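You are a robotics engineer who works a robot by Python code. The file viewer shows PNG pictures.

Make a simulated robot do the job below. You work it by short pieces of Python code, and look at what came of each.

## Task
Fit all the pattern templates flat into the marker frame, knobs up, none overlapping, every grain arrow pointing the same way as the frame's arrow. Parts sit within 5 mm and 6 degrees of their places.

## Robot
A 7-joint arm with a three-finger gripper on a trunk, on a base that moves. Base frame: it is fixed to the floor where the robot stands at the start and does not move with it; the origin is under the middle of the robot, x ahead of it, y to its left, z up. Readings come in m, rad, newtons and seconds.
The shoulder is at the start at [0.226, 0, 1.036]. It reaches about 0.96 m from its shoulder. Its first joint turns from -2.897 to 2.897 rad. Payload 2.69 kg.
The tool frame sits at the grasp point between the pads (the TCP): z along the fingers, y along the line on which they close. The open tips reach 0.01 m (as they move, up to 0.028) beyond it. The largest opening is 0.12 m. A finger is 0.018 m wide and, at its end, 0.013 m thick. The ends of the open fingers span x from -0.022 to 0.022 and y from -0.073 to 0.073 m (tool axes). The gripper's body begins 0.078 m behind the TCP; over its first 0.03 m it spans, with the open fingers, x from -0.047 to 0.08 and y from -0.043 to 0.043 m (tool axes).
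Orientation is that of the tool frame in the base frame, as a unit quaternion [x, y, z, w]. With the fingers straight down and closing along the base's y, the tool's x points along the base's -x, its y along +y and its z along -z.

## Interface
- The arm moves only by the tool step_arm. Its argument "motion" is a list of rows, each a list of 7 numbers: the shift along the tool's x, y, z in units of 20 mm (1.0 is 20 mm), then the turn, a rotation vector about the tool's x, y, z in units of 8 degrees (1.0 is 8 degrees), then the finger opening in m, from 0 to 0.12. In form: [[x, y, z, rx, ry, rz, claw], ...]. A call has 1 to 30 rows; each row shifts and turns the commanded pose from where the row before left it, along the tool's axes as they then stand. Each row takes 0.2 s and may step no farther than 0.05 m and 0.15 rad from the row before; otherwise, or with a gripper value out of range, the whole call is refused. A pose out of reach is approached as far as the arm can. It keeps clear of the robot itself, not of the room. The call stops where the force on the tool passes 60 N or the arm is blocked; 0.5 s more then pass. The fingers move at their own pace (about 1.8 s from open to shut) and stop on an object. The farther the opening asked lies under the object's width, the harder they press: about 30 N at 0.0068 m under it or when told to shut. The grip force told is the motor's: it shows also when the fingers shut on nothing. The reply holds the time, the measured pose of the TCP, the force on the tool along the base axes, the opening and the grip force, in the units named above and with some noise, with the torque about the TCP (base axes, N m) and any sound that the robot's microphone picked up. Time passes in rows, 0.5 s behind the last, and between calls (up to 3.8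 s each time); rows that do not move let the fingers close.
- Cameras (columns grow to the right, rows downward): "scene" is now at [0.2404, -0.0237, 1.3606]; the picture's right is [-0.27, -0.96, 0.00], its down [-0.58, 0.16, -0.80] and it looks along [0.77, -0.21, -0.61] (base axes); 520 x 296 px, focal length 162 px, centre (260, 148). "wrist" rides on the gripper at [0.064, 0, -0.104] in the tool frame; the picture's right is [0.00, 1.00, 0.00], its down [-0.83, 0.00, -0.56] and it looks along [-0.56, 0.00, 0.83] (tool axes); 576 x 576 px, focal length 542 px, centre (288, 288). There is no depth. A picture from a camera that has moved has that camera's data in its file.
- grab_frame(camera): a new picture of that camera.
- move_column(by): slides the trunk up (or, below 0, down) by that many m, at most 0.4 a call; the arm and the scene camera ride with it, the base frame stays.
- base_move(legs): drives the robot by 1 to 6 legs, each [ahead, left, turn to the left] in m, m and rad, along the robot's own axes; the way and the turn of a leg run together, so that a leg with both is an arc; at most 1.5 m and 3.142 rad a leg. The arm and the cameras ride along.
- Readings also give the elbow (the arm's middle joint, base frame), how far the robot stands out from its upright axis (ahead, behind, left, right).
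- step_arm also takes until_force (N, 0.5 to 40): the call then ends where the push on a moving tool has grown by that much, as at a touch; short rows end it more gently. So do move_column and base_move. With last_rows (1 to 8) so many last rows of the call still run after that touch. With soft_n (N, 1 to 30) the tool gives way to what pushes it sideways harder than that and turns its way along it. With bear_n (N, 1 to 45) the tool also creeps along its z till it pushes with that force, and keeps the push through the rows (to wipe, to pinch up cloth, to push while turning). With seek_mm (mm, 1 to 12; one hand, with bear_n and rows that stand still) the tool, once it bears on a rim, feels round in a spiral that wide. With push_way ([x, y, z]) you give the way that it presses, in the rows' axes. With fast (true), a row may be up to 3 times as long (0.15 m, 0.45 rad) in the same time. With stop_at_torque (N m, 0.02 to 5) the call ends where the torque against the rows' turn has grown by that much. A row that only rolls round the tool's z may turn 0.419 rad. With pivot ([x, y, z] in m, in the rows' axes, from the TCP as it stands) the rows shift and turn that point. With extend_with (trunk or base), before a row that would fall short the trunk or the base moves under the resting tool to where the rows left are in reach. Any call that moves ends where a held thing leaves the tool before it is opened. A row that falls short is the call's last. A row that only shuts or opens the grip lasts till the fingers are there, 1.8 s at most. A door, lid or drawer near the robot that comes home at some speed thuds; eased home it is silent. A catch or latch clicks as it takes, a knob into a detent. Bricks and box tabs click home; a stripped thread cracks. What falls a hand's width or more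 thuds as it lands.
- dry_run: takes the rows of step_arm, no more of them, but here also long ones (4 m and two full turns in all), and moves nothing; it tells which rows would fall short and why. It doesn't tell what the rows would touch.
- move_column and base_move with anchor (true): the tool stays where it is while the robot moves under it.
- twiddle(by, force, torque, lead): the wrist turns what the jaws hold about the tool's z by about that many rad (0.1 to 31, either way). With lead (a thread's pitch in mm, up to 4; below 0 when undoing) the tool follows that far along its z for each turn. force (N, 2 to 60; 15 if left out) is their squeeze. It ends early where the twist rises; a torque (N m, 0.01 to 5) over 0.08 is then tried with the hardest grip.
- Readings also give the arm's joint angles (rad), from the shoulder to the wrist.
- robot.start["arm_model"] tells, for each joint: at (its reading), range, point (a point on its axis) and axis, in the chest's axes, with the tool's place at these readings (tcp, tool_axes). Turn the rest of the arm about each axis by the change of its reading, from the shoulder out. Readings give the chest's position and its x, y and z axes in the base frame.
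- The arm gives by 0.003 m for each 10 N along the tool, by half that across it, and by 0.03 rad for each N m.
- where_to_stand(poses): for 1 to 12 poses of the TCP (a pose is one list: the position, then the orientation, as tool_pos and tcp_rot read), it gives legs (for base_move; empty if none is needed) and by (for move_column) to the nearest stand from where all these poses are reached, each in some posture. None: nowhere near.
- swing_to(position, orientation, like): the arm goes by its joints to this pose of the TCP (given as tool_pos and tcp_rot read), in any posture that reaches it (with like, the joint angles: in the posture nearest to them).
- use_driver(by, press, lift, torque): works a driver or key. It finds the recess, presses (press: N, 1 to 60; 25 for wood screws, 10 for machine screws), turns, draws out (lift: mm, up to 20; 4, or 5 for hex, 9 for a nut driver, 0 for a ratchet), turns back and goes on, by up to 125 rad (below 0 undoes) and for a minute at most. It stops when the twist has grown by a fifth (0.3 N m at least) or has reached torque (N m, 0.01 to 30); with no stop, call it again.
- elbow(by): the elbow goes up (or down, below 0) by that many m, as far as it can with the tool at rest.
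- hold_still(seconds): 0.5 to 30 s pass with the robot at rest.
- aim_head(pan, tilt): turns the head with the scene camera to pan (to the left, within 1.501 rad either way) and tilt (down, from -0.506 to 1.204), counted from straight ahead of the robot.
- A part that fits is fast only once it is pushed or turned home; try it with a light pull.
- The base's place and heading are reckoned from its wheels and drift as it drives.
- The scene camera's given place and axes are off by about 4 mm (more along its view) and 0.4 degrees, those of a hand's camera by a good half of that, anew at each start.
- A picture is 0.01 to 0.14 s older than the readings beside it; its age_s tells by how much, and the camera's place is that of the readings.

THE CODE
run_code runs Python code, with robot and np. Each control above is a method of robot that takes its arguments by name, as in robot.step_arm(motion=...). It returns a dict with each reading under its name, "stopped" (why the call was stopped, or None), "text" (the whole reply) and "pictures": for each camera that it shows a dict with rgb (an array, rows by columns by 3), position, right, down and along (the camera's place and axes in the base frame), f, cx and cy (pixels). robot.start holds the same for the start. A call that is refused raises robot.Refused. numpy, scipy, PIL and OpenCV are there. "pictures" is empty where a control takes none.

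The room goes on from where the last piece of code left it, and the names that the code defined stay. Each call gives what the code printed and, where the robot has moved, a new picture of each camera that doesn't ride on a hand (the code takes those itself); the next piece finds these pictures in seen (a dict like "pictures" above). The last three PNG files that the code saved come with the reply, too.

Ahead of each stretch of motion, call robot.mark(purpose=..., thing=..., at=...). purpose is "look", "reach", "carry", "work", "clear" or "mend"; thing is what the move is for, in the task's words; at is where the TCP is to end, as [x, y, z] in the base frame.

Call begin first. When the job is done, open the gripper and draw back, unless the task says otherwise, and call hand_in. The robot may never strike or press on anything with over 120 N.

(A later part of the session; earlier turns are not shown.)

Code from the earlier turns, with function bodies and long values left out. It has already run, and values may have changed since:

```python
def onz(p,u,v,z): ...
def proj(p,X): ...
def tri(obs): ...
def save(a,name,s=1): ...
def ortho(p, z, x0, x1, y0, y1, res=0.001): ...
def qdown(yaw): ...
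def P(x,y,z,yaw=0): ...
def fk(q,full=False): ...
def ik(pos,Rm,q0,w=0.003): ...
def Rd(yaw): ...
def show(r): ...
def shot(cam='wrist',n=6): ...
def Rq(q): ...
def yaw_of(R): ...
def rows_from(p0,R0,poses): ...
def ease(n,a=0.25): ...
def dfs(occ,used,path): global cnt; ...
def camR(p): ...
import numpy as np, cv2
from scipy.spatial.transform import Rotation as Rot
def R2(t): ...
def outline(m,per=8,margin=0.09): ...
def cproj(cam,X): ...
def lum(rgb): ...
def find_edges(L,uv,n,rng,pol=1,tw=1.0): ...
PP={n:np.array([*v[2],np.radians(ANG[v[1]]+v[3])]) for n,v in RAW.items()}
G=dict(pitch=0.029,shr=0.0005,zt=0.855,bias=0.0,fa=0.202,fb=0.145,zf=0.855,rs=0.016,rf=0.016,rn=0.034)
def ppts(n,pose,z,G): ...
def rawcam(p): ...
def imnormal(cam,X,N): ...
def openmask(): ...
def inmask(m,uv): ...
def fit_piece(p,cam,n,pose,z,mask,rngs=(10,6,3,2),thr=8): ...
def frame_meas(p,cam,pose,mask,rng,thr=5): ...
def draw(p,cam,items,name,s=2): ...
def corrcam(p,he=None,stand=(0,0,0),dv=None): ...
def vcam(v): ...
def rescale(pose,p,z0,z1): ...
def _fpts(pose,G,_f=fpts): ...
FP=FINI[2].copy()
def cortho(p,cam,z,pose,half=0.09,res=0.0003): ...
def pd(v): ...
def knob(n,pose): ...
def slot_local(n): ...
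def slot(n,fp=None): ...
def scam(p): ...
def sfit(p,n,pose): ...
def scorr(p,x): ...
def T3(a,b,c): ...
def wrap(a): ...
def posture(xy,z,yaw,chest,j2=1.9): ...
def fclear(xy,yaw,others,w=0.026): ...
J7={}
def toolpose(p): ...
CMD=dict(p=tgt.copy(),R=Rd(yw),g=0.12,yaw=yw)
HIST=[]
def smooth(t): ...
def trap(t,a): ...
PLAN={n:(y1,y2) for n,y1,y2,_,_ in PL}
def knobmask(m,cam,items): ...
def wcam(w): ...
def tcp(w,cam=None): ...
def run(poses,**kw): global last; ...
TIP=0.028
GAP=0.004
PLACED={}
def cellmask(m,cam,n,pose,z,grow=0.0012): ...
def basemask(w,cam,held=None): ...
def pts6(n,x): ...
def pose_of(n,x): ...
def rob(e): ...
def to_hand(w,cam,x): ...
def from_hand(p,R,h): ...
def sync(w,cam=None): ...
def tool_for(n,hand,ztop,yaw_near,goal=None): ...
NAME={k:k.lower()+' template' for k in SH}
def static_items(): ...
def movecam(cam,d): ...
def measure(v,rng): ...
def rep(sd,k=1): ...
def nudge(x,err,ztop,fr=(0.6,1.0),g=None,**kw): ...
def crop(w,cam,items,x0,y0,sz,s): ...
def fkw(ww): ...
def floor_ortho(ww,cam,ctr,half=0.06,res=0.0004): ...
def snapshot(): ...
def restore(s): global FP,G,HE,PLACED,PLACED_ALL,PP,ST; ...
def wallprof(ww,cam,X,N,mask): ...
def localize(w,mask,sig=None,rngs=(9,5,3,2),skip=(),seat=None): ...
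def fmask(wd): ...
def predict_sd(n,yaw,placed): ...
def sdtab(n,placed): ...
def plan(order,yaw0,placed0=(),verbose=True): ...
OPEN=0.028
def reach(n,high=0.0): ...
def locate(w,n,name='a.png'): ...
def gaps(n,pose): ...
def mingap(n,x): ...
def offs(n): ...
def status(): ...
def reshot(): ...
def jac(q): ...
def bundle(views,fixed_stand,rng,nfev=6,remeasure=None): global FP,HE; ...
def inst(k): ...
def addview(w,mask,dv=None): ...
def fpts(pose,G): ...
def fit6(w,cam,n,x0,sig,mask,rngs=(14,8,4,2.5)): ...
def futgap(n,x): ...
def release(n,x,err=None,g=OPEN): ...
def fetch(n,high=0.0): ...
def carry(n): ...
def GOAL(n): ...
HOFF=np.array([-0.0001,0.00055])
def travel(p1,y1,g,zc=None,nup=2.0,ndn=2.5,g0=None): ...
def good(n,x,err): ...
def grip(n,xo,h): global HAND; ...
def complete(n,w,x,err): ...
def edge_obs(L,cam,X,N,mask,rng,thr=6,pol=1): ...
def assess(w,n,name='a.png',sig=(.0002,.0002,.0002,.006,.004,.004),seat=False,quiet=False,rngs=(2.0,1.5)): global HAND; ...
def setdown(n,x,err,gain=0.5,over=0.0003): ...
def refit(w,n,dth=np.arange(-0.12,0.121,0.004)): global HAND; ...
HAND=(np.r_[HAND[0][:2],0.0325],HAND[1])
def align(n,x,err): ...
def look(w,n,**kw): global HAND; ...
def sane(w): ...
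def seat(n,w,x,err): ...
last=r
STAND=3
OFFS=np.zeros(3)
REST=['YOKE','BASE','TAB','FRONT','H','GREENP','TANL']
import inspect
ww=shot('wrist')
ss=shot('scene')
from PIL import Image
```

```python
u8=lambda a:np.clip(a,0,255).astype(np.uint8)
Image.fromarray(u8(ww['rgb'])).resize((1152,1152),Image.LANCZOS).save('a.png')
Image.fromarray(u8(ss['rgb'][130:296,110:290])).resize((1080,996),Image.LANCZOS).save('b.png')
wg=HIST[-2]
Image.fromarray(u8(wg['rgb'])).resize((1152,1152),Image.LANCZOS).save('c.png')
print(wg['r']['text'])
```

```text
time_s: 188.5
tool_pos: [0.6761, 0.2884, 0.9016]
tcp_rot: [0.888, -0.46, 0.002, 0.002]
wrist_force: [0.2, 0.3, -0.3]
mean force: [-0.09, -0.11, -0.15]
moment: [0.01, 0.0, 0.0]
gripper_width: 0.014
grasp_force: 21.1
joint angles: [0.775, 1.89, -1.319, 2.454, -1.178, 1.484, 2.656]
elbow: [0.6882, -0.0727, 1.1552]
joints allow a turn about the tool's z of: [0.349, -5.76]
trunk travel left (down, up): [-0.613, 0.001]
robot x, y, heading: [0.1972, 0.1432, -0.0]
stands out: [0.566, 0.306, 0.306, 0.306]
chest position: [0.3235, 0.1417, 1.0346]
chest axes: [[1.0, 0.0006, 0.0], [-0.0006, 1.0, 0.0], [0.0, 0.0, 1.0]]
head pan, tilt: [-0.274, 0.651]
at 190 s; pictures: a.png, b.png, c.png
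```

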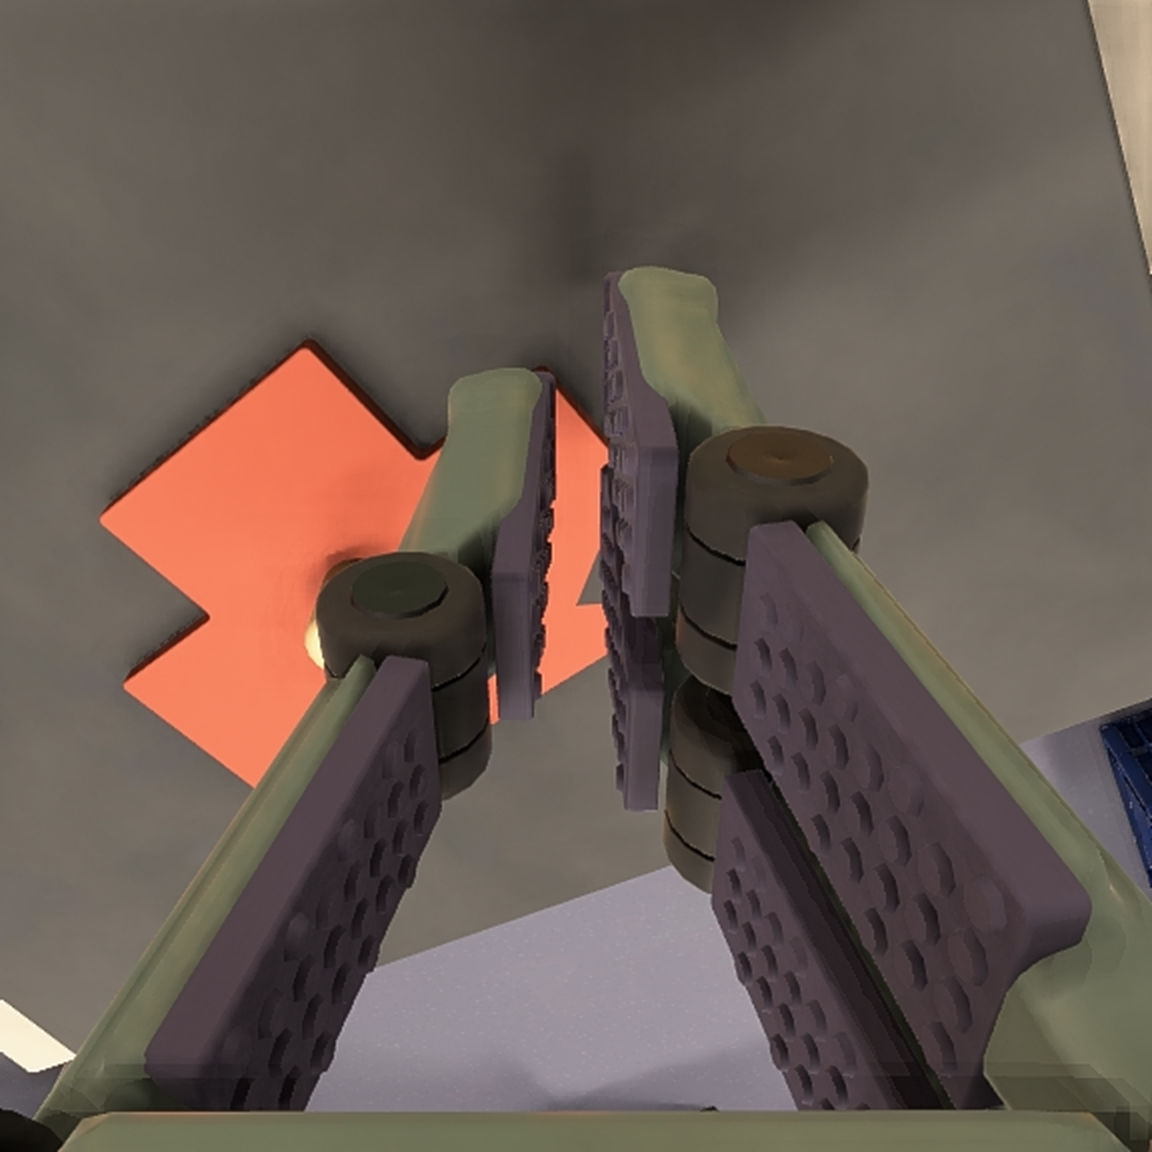

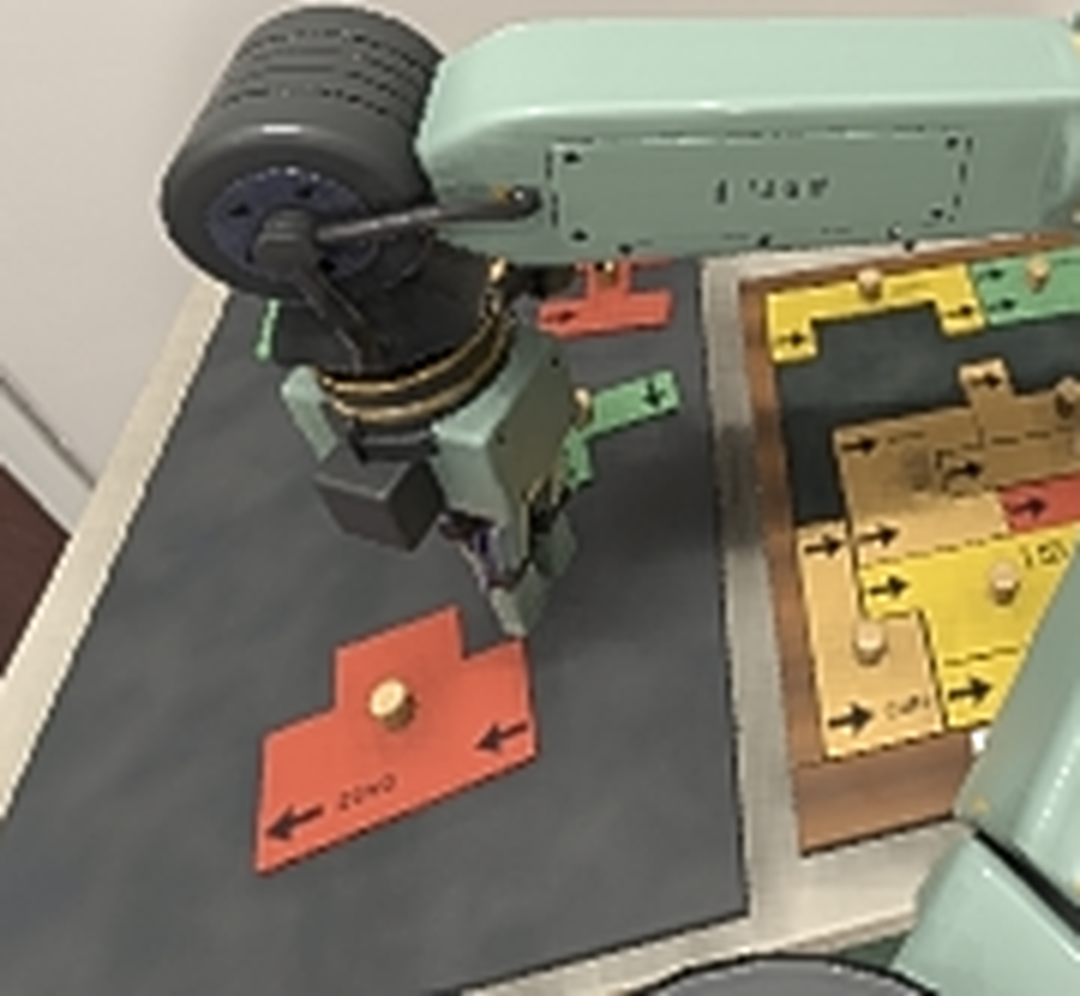

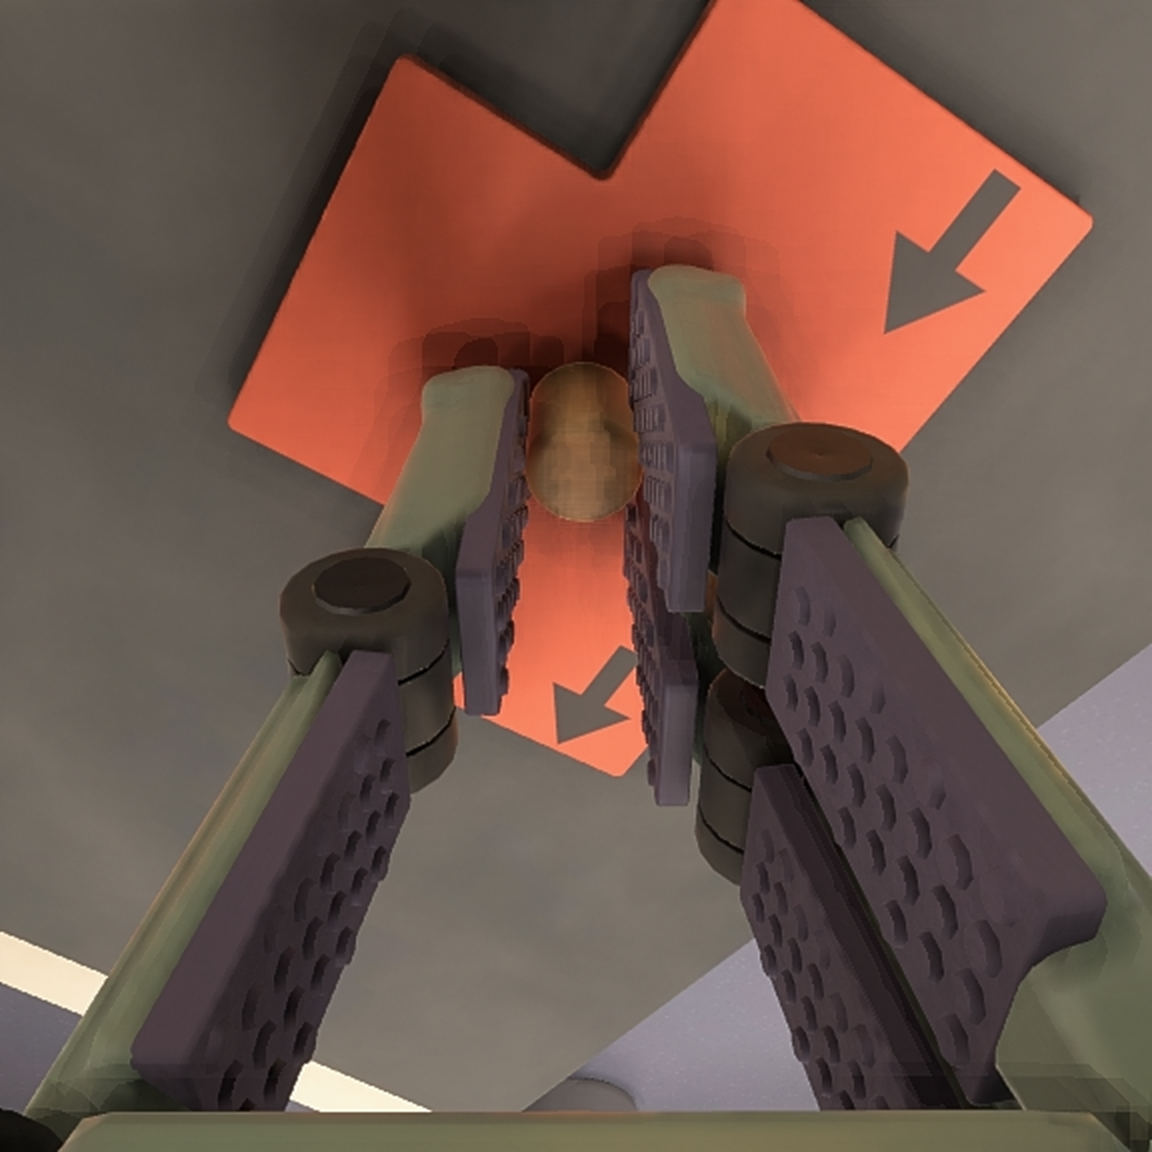

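```python
w=HIST[-1]
print(CMD)
cam=wcam(w);m=basemask(w,cam)
best=[]
for dy in np.radians([0,4,8,12,16]):
  for dx in (-0.004,0,0.004):
    for dyy in (-0.004,0,0.004):
      x0=np.r_[knob('BASE',PP['BASE'])+[dx,dyy],G['zt'],PP['BASE'][2]+dy,0,0]
      try:
        o=fit6(w,cam,'BASE',x0,[.003,.003,.0006,.03,.002,.002],m,rngs=(16,8,4,2.5)); best.append((o[2],o[3],o[4],o[0]))
      except Exception as e: pass
best.sort(key=lambda b:-b[0])
for b in best[:5]: print(b)
draw(w,cam,[(pts6('BASE',best[0][3])[0],(0,0,255))],'a.png')
```

```text
{'p': array([ 0.7468, -0.1926,  0.906 ]), 'R': array([[-0.465 ,  0.8853,  0.    ],
       [ 0.8853,  0.465 ,  0.    ],
       [ 0.    ,  0.    , -1.    ]]), 'g': 0.006, 'yaw': np.float64(-1.087189851589752)}
(73, 73, 0.03715443279181069, array([ 0.6794,  0.2819,  0.869 ,  1.6999, -0.0004,  0.0001]))
(73, 73, 0.03668599545137172, array([ 0.6794,  0.2819,  0.869 ,  1.6998, -0.0003,  0.0002]))
(73, 73, 0.03786671677596912, array([ 0.6794,  0.2819,  0.869 ,  1.6998, -0.0003,  0.0002]))
(73, 73, 0.03679847566244507, array([ 0.6794,  0.2819,  0.869 ,  1.6999, -0.0004,  0.0001]))
(73, 73, 0.037208305065533326, array([ 0.6794,  0.2819,  0.869 ,  1.6998, -0.0004,  0.0001]))
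at 190 s; pictures: a.png
```

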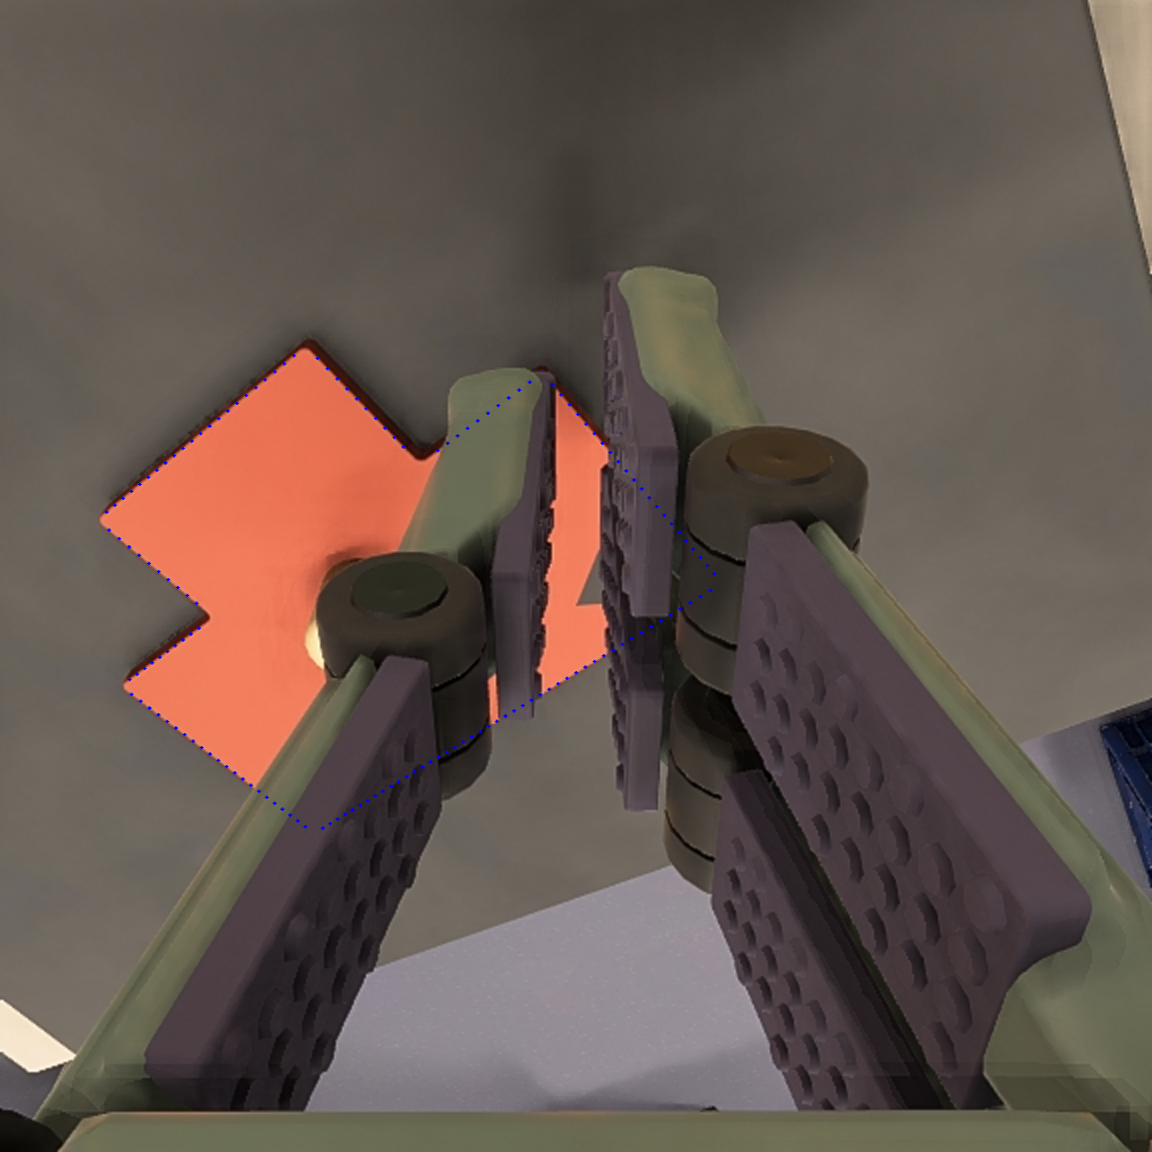

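```python
MISHAPS=['BASE slipped out of the fingers at the start of its first lift; stayed flat on its mat 3 mm / 3 deg from where it was']
wq=shot(n=16);wq['r']=HIST[-1]['r'];wq['stand']=STAND
tp,tR=tcp(wq);print(tp,tcp(HIST[-1])[0])
yaw=CMD['yaw']+Rot.from_matrix(tR@CMD['R'].T).as_rotvec()[2];print(yaw,np.degrees(yaw),Rot.from_matrix(tR@Rd(yaw).T).as_rotvec())
CMD.update(p=tp.copy(),R=tR.copy(),yaw=yaw,g=0.006)
PPold=PP['BASE'].copy();PP['BASE']=pose_of('BASE',best[0][3]);print(PP['BASE'])
REST=[k for k in REST if k not in PLACED]
plan(REST,CMD['yaw'],list(PLACED))
```

```text
[0.7043 0.219  0.9367] [0.7043 0.219  0.9367]
-3.678359860746078 -210.7544955510795 [ 0.0007 -0.0005 -0.    ]
[0.6794 0.2819 1.6999]
BASE     -235 -66 137.2 22.0 2.65 -1.88 0.1
TAB      -120 -41 64.2 25.3 0.12 -2.19 0.11
FRONT    -120 -30 66.1 41.7 0.05 -2.62 0.11
H        -30 -27 153.4 22.4 -1.69 -1.98 0.09
GREENP   -25 -118 76.3 14.3 -1.7 -0.62 0.11
TANL     -70 19 1000.0 26.4 -1.32 -2.59 0.16
at 190 s; pictures: none, as the robot has not moved
```

```python
n='BASE';b=knob(n,slot(n));ob=[knob(m,slot(m)) for m in PLACED];tab=sdtab(n,list(PLACED));dth=wrap(FP[2]-PP[n][2])
for y1 in np.radians([-235,-225,-220,-215,-211,-200]):
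    y2=y1+dth;print(round(np.degrees(y1)),round(np.degrees(y2)),round(fclear(b,y2,ob,0.024)*1e3,1),np.round(np.interp(np.degrees(y2)+np.array([-4,0,4]),np.arange(0,360,15),tab,period=360)*1e3,2),round(J7[n][1]-y2,2))
```

```text
-235 -66 22.0 [0.1  0.08 0.07] -1.88
-225 -56 22.9 [0.06 0.07 0.07] -2.05
-220 -51 23.3 [0.07 0.07 0.07] -2.14
-215 -46 23.3 [0.07 0.07 0.07] -2.22
-211 -42 23.0 [0.07 0.07 0.07] -2.29
-200 -31 22.0 [0.07 0.07 0.09] -2.49
at 190 s; pictures: none, as the robot has not moved
```

```python
n='BASE';PLAN[n]=(np.radians(-213),np.radians(-213)+dth);GAP0=GAP;GAP=0.0025
y=PLAN[n][0];a=knob(n,PP[n]);p1=np.r_[a-Rd(y)[:2,:2]@HOFF,G['zt']+TIP+GAP+0.0003]
robot.mark(purpose='mend',thing=NAME[n],at=[float(v) for v in p1])
w=run(travel(p1,y,OPEN,zc=CMD['p'][2],nup=2.0,ndn=3));xo,h=locate(w,n,'g.png')
```

```text
t 192.2 None | tcp [0.6804 0.2814 0.9001] err [ 0.67 -0.86 -0.  ] [6.5 2.5 3.4] | F [0.1, -0.4, 0.7] w 0.0283 0.0 | el [ 0.7  -0.07  1.13] q [ 0.76  1.8  -1.31  2.45 -1.23  1.55  2.29] []
   locate BASE (96, 100) 0.05 vs map [ 0.29 -0.28 -0.65  1.31] in hand [-0.56  0.4  31.45]
at 192 s; pictures: scene, g.png
```

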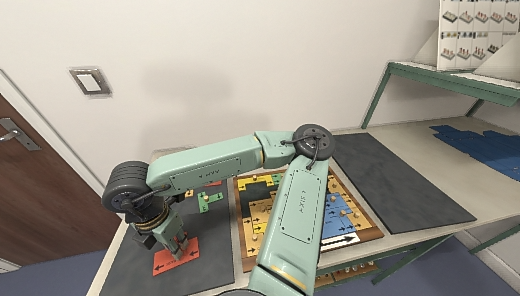

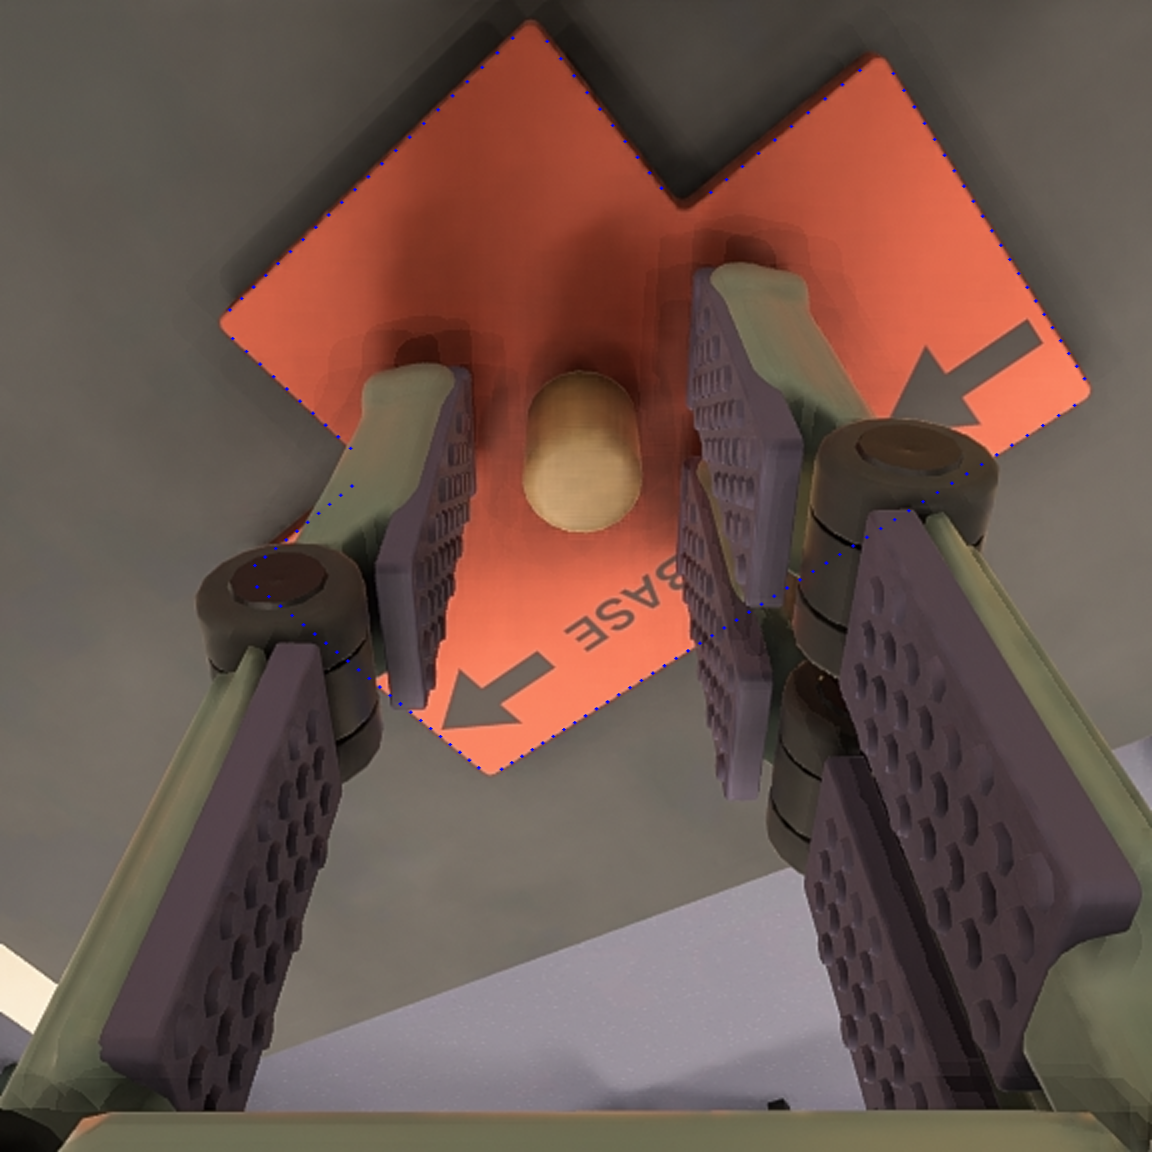

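```python
print(sorted({(h_['cmd']['g'],round(h_['r']['grasp_force'])) for h_ in HIST if 'cmd' in h_ and h_['cmd']['g']<0.012}))
GRIP=0.0
w=grip(n,xo,h)
p0=CMD['p'].copy();y=CMD['yaw']
w=run([(p0+[0,0,z],y,GRIP) for z in(0.002,0.005,0.008)])
cam=wcam(w);x0=from_hand(*tcp(w),HAND);m=knobmask(basemask(w,cam,n),cam,[(x0[:2],x0[2])])
o=fit6(w,cam,n,x0,(.001,.001,.002,.03,.02,.02),m);hh=to_hand(w,cam,o[0]);print(o[2:],np.round((o[0]-x0)*1e3,2),np.round(hh[0]*1e3,2),o[0])
draw(w,cam,[(pts6(n,o[0])[0],(0,0,255))],'a.png')
```

```text
[(0.006, 0), (0.006, 9), (0.006, 19), (0.006, 20), (0.006, 21), (0.006, 22), (0.006, 23), (0.006, 24)]
t 193.2 None | tcp [0.6804 0.2816 0.8999] err [ 0.69 -0.73 -0.2 ] [6.7 2.3 3.5] | F [0.4, 0.4, 0.5] w 0.0143 30.4 | el [ 0.7  -0.07  1.13] q [ 0.76  1.8  -1.31  2.45 -1.23  1.55  2.29] ['mean force: [0.17, -0.1, 0.04]']
   gripped (110, 111) 0.06 hand [-0.62  0.53 31.2 ] turned -19.2 tilt [-0.7 -0.3]
t 194.1 None | tcp [0.6802 0.2821 0.9081] err [ 0.49 -0.18  0.05] [7.4 2.9 1.8] | F [-0.5, -0.2, -0.8] w 0.0143 29.5 | el [ 0.7  -0.08  1.13] q [ 0.76  1.81 -1.29  2.44 -1.2   1.56  2.28] []
(78, 111, 0.1328076255257671) [ 0.41  0.03  0.3  -2.24  1.43  7.83] [-0.3   0.28 30.9 ] [0.6797 0.2823 0.8772 1.678  0.0014 0.0081]
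at 194 s; pictures: scene, a.png
```

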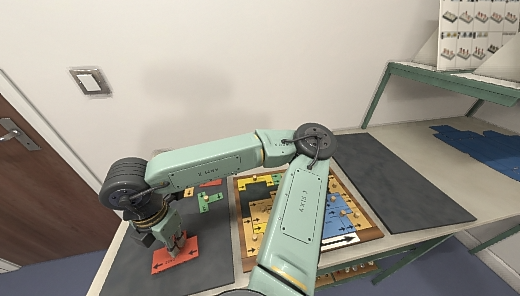

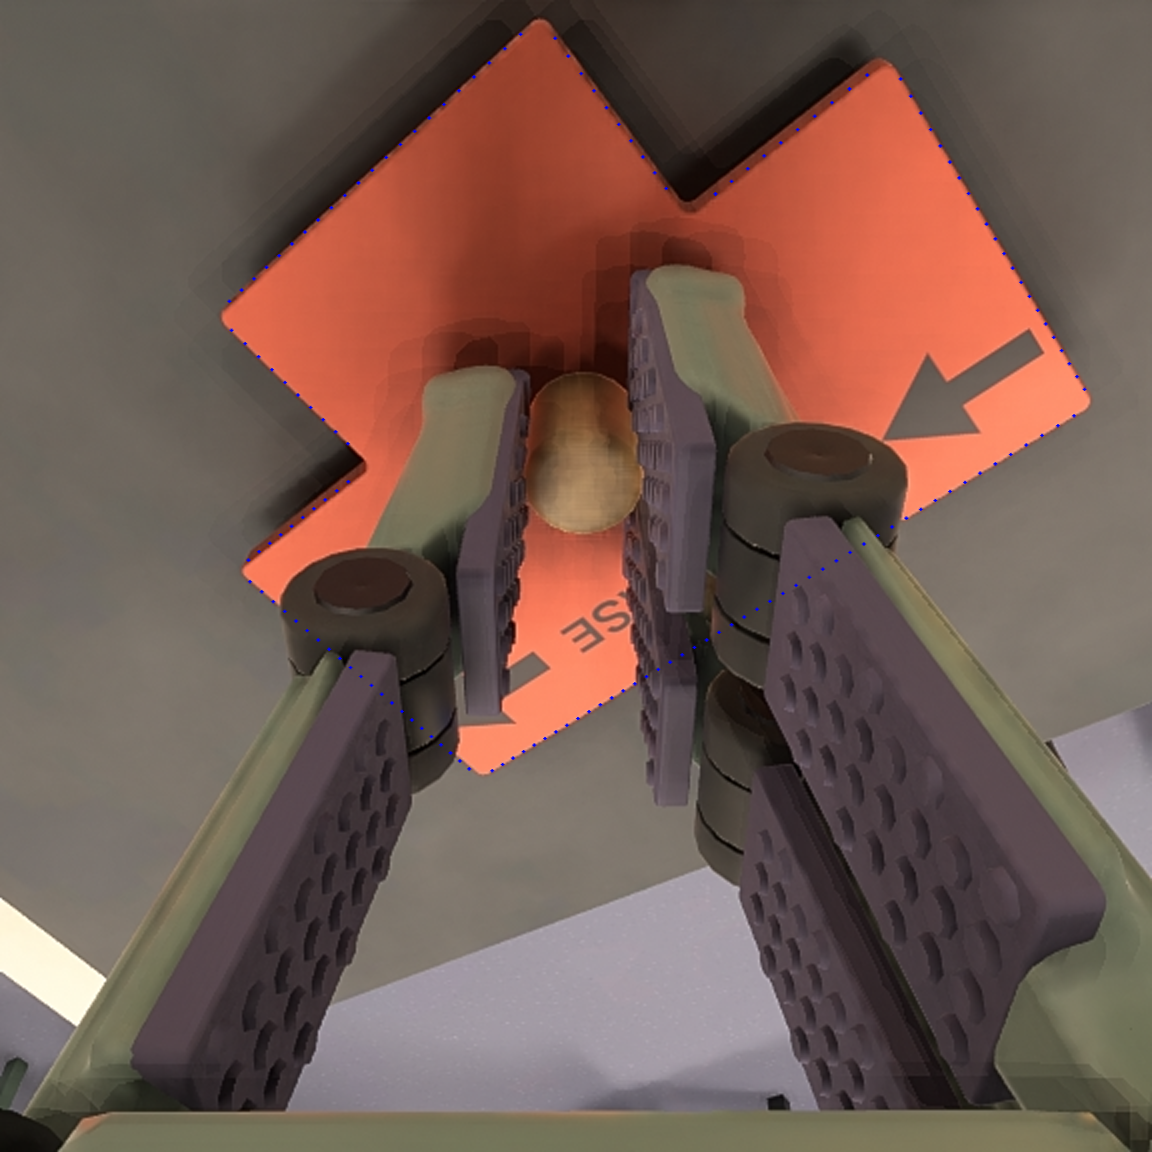

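```python
PP['BASE']=PPold
w=carry(n)
assert last['stopped'] is None
x,err=look(w,n)
```

```text
t 199.8 None | tcp [ 0.7467 -0.1908  0.9036] err [ 0.3   1.45 -0.96] [ 0.7 -1.1 -1.1] | F [1.0, 0.0, 2.5] w 0.0136 29.3 | el [ 0.39 -0.22  1.09] q [ 1.76  1.69 -1.38  1.92 -1.4   1.7  -2.22] []
   slipped? 5 111
   refit [(38, 55, np.float64(89.1)), (38, 54, np.float64(89.4)), (38, 53, np.float64(89.6)), (38, 50, np.float64(90.6)), (37, 52, np.float64(89.8)), (37, 50, np.float64(90.1))] [-0.03  0.54 31.32]
   held (37, 54) 0.3 hand [-0.1  0.5 31.4] slip [ 0.  -0.  -0.1  0.5 -0.5 -1.1] loc [-0.6 -0.2  0.7  0.  -1.4 -2.1] {'FLAP@': (53, 0.1), 'STAY@': (58, 0.04), 'BLUET@': (12, -0.16), 'COLLAR@': (5, 0.03), 'STRAP@': (13, 0.09), 'FRi': (49, -0.16), 'FRo': (39, 0.06), 'FFi': (33, 0.16), 'FFo': (21, 0.12)}
   -> BASE off [-0.53  1.58 86.48] sd [0.02 0.03 0.06 0.35] over seat 7.51 tilt [ 7.  -1.6]
      of 111 min gap -3.81 vis-cmd [-0.2   1.17 -0.21]
at 200 s; pictures: scene, a.png
```

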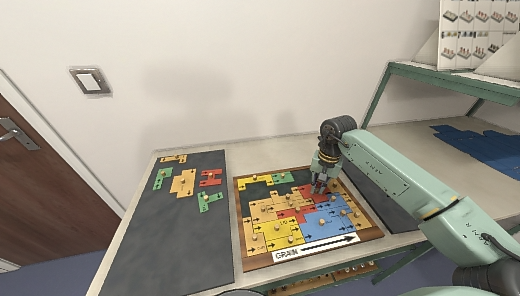

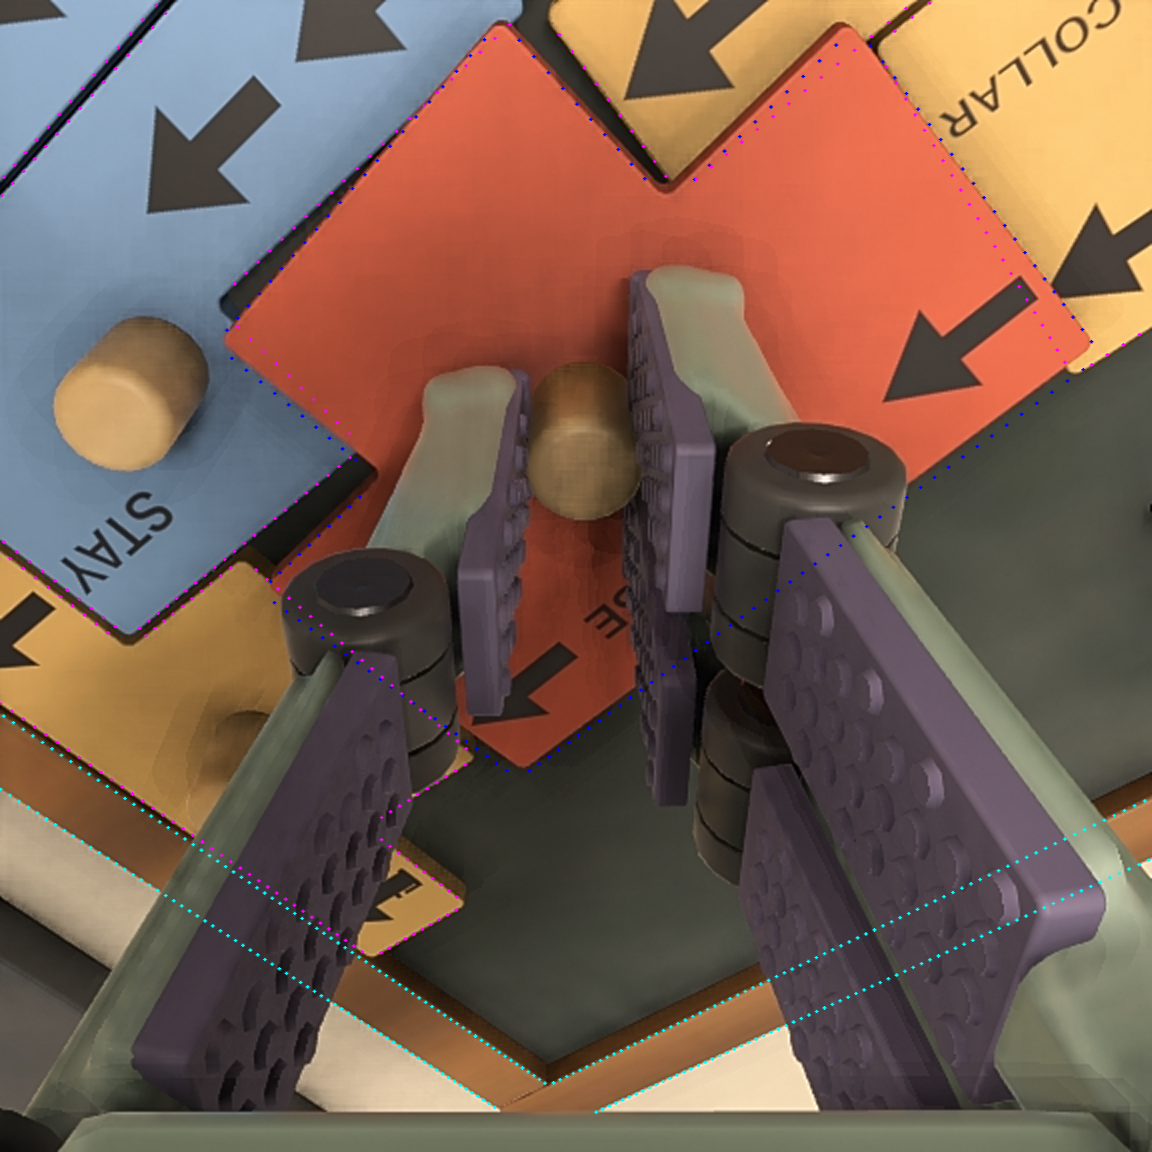

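```python
cam=movecam(wcam(w),w['dv']);x0=x.copy();m=knobmask(basemask(w,cam,n),cam,[(x0[:2],x0[2])])
res=[]
for a_ in(-0.12,-0.06,0,0.06,0.12):
  for b_ in(-0.12,-0.06,0,0.06,0.12):
    xx=x0.copy();xx[4]=a_;xx[5]=b_
    try:
        o=fit6(w,cam,n,xx,(.002,.002,.002,.05,.1,.1),m,rngs=(5,5,3,2,1.5));res.append(o)
    except Exception as e: pass
res.sort(key=lambda o:-o[2])
for o in res[:6]: print(o[2:],np.round(o[0],4),np.round(to_hand(w,cam,o[0])[0]*1e3,2))
draw(w,cam,[(pts6(n,res[0][0])[0],(0,0,255))],'a.png')
print(last['text'])
```

```text
(81, 88, 0.08565166820267002) [ 0.7468 -0.1908  0.8703 -1.5369  0.0038  0.0005] [-0.25  0.62 34.05]
(81, 88, 0.08521904982752596) [ 0.7468 -0.1908  0.8703 -1.5369  0.0038  0.0005] [-0.25  0.62 34.04]
(81, 88, 0.08473257519443267) [ 0.7468 -0.1908  0.8703 -1.5369  0.0038  0.0006] [-0.24  0.62 34.04]
(81, 88, 0.0848826068977276) [ 0.7468 -0.1908  0.8703 -1.5369  0.0038  0.0007] [-0.24  0.62 34.04]
(81, 88, 0.08557479701206212) [ 0.7468 -0.1908  0.8703 -1.5369  0.0038  0.0007] [-0.24  0.62 34.04]
(81, 88, 0.0854399816926072) [ 0.7468 -0.1908  0.8703 -1.5369  0.0038  0.0005] [-0.25  0.62 34.05]
time_s: 199.8
tool_pos: [0.746, -0.1854, 0.9021]
tcp_rot: [0.363, 0.932, 0.0, 0.001]
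wrist_force: [1.0, 0.0, 2.5]
moment: [-0.07, 0.06, 0.02]
gripper_width: 0.0136
grasp_force: 29.3
joint angles: [1.763, 1.686, -1.384, 1.922, -1.398, 1.702, -2.215]
elbow: [0.3896, -0.2152, 1.0855]
joints allow a turn about the tool's z of: [3.142, -0.698]
trunk travel left (down, up): [-0.613, 0.0]
robot x, y, heading: [0.1972, 0.1432, -0.0]
stands out: [0.596, 0.306, 0.306, 0.419]
chest position: [0.325, 0.1414, 1.037]
chest axes: [[1.0, 0.0006, 0.0001], [-0.0006, 1.0, 0.0], [-0.0001, 0.0, 1.0]]
head pan, tilt: [-0.274, 0.651]
at 200 s; pictures: a.png
```

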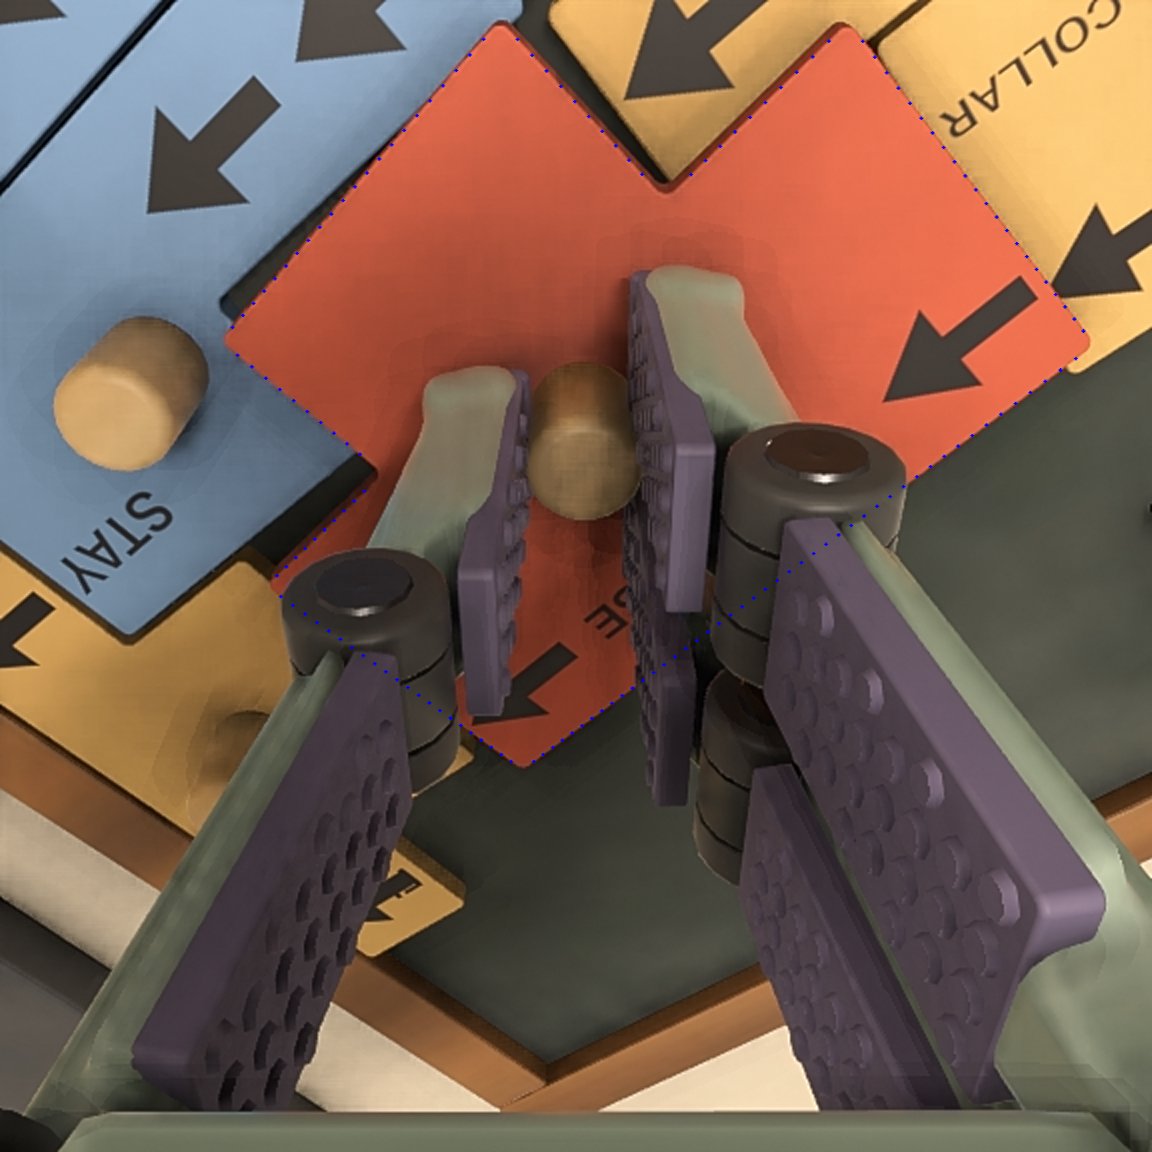

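```python
HAND=to_hand(w,cam,res[0][0]);x,err=assess(w,n,name=None)
MISHAPS.append('BASE slid 3 mm / turned 5 deg in the fingers during its carry and rested (2.5 N) on its neighbours')
p0=CMD['p'].copy();y0=CMD['yaw']
w=run([(p0+[0,0,0.002],y0,GRIP),(p0+np.r_[-err[:2]*.5,0.0028],y0-err[2]*.6,GRIP),(p0+np.r_[-err[:2]*.85,0.0028],y0-err[2],GRIP)])
def freefit(w,n):
    global HAND
    cam=wcam(w);x0=from_hand(*tcp(w),HAND);m=knobmask(basemask(w,cam,n),cam,[(x0[:2],x0[2])]);res=[]
    for dz in(0,-0.0015,-0.003,-0.005):
        for d in(0,-0.03,0.03,-0.07,0.07):
            try: res.append(fit6(w,cam,n,x0+[0,0,dz,d,0,0],(.0005,.0005,.03,.05,.05,.05),m,rngs=(4,2.5,1.5)))
            except Exception: pass
    res.sort(key=lambda o:-o[2]);o=res[0];h=to_hand(w,cam,o[0]);print('   freefit',o[2:],'change',np.round((o[0]-x0)*1e3,2),'hand',np.round(h[0]*1e3,2));return o,h
o,HAND=freefit(w,n);x,err=look(w,n)
```

```text
held (81, 88) 0.09 hand [-0.2  0.6 34.1] slip [ 0.  -0.  -0.   0.   0.  -0.1] loc [-0.6 -0.2  0.7  0.  -1.4 -2.2] {'FLAP@': (53, 0.1), 'STAY@': (59, 0.04), 'BLUET@': (12, -0.17), 'COLLAR@': (7, 0.03), 'STRAP@': (13, 0.06), 'FRi': (49, -0.15), 'FRo': (39, 0.06), 'FFi': (33, 0.16), 'FFo': (21, 0.12)}
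   -> BASE off [-0.33  1.5  94.68] sd [0.02 0.03 0.06 0.35] over seat 4.87 tilt [3.8 0.4]
t 200.9 None | tcp [ 0.7472 -0.1933  0.9062] err [ 0.6   0.19 -1.16] [ 5.  -3.7  0.5] | F [0.7, -0.4, 0.0] w 0.0136 30.7 | el [ 0.39 -0.22  1.09] q [ 1.76  1.69 -1.38  1.92 -1.39  1.7  -2.13] []
   freefit (101, 102, 0.09099647019288425) change [-0.11  0.1   0.31  0.6   1.99  2.96] hand [-0.1   0.6  33.75]
   held (101, 101) 0.09 hand [-0.1  0.6 33.7] slip [-0.  -0.   0.  -0.   0.   0.2] loc [-0.7  0.5  0.2  0.6  0.7 -0.2] {'FLAP@': (72, 0.06), 'STAY@': (72, -0.04), 'BLUET@': (15, -0.13), 'COLLAR@': (25, -0.02), 'STRAP@': (21, 0.18), 'FRi': (57, -0.08), 'FRo': (49, 0.07), 'FFi': (25, 0.18), 'FFo': (18, 0.15)}
   -> BASE off [-0.1  -0.02  4.09] sd [0.02 0.02 0.05 0.32] over seat 7.23 tilt [11.   2.8]
      of 108 min gap 0.97 vis-cmd [-0.18  0.71 -0.97]
at 201 s; pictures: scene, a.png
```

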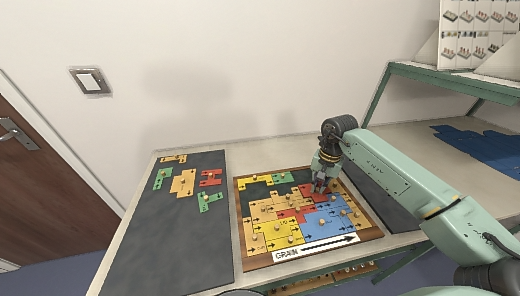

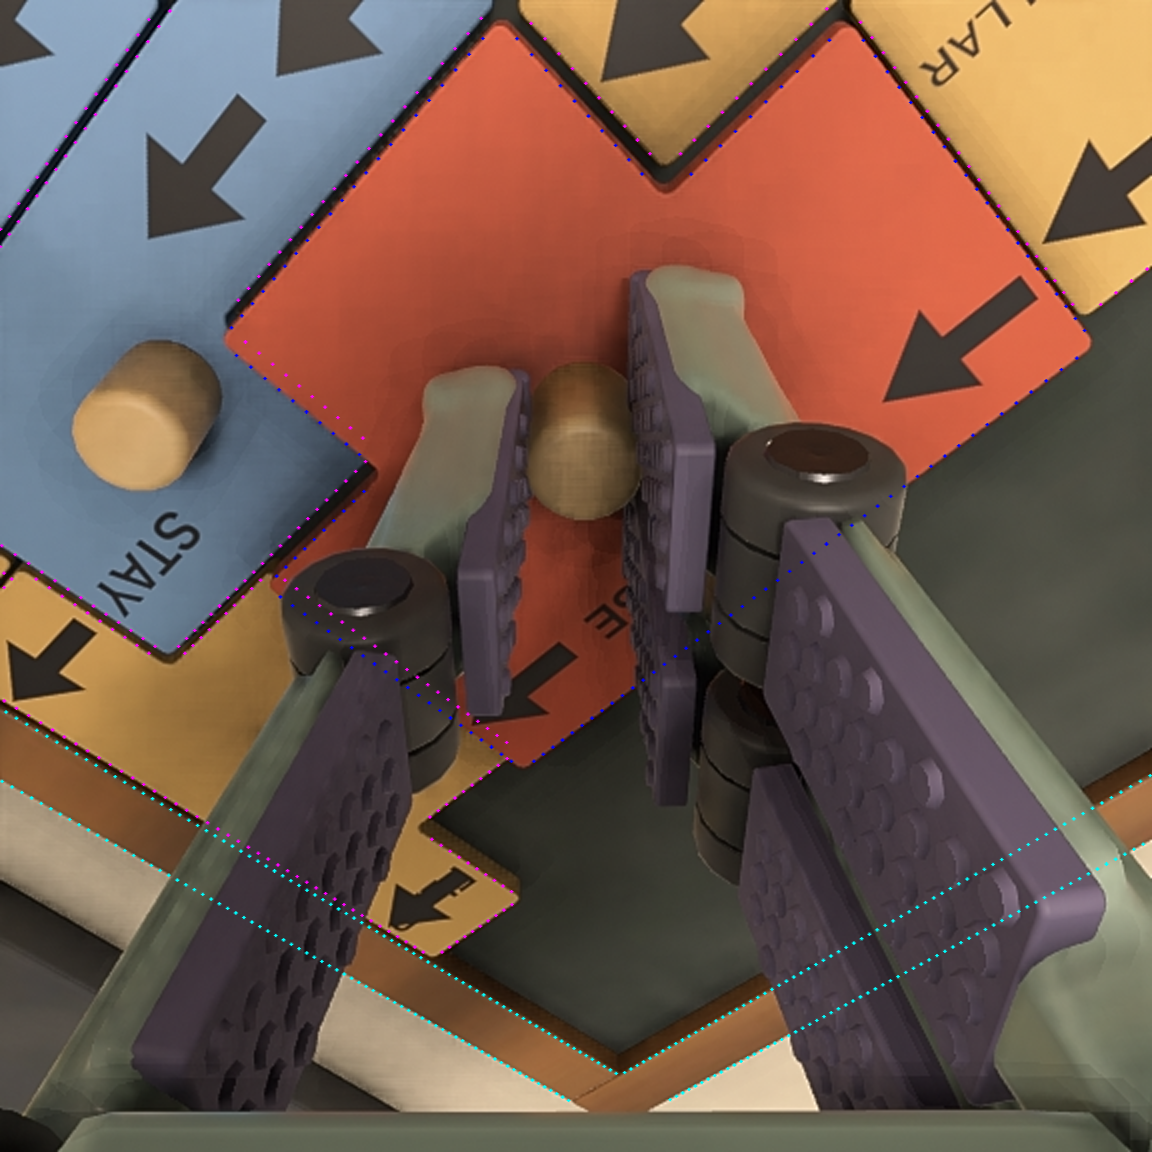

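```python
w,x,err,ok=complete('BASE',w,x,err); print(ok)
```

```text
t 201.8 None | tcp [ 0.7479 -0.193   0.8995] err [ 1.37  0.55 -0.86] [ 4.7 -2.8  4.9] | F [-0.1, -0.3, 2.3] w 0.0136 29.8 | el [ 0.39 -0.22  1.08] q [ 1.76  1.68 -1.4   1.92 -1.4   1.69 -2.13] []
   held (106, 108) 0.13 hand [-0.2  0.6 33.8] slip [ 0.1 -0.1 -0.1  0.1 -5.8 -1.8] loc [-1.3  0.7 -0.3 -1.7  0.1 -2.4] {'FLAP@': (75, 0.06), 'STAY@': (79, -0.05), 'BLUET@': (12, -0.04), 'COLLAR@': (24, 0.01), 'STRAP@': (10, -0.01), 'FRi': (53, -0.12), 'FRo': (38, 0.11), 'FFi': (23, 0.21), 'FFo': (9, 0.09)}
   -> BASE off [-0.07  0.07  4.41] sd [0.02 0.02 0.06 0.39] over seat 0.12 tilt [2.6 1.3]
      of 108 min gap 0.98 vis-cmd [-0.06  0.95 -1.07]
      future gap 1.56 goal-slot [-0.19 -0.42 -1.19]
t 202.6 None | tcp [ 0.7469 -0.1923  0.8977] err [ 0.43  1.16 -2.69] [ 3.5 -3.   3.5] | F [0.6, -1.0, 0.1] w 0.0275 0.1 | el [ 0.39 -0.21  1.08] q [ 1.76  1.68 -1.4   1.92 -1.4   1.69 -2.13] ['mean force: [-0.26, 0.02, 0.51]']
   released: change [-0.06 -0.02 -0.31] dv [-0.2 -0.1  0.4 -1.2  0.1 -0.6] {'FLAP@': '71/71', 'STAY@': '59/59', 'BLUET@': '12/12', 'COLLAR@': '24/24', 'STRAP@': '21/21', 'BASE@': '100/101', 'F': '130/130'}
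   placed: FLAP(0.1 -0.7 -3) STAY(-0.1 -0.2 2) BLUET(0.3 -0.6 4) BIGBLUE(0.1 -0.8 -3) WING(0.1 -0.0 2) LID(0.1 -0.2 2) CUFF(0.1 0.8 -2) TANU(-0.3 -0.8 2) FACING(0.3 0.3 -2) PATCH(0.3 -0.1 4) COLLAR(-0.2 -0.4 -0) STRAP(-0.2 -0.5 4) COVER(0.1 -0.5 3) YOKE(-0.8 -0.4 2) BASE(-0.3 -0.4 3)
True
at 203 s; pictures: scene, a.png, r.png
```

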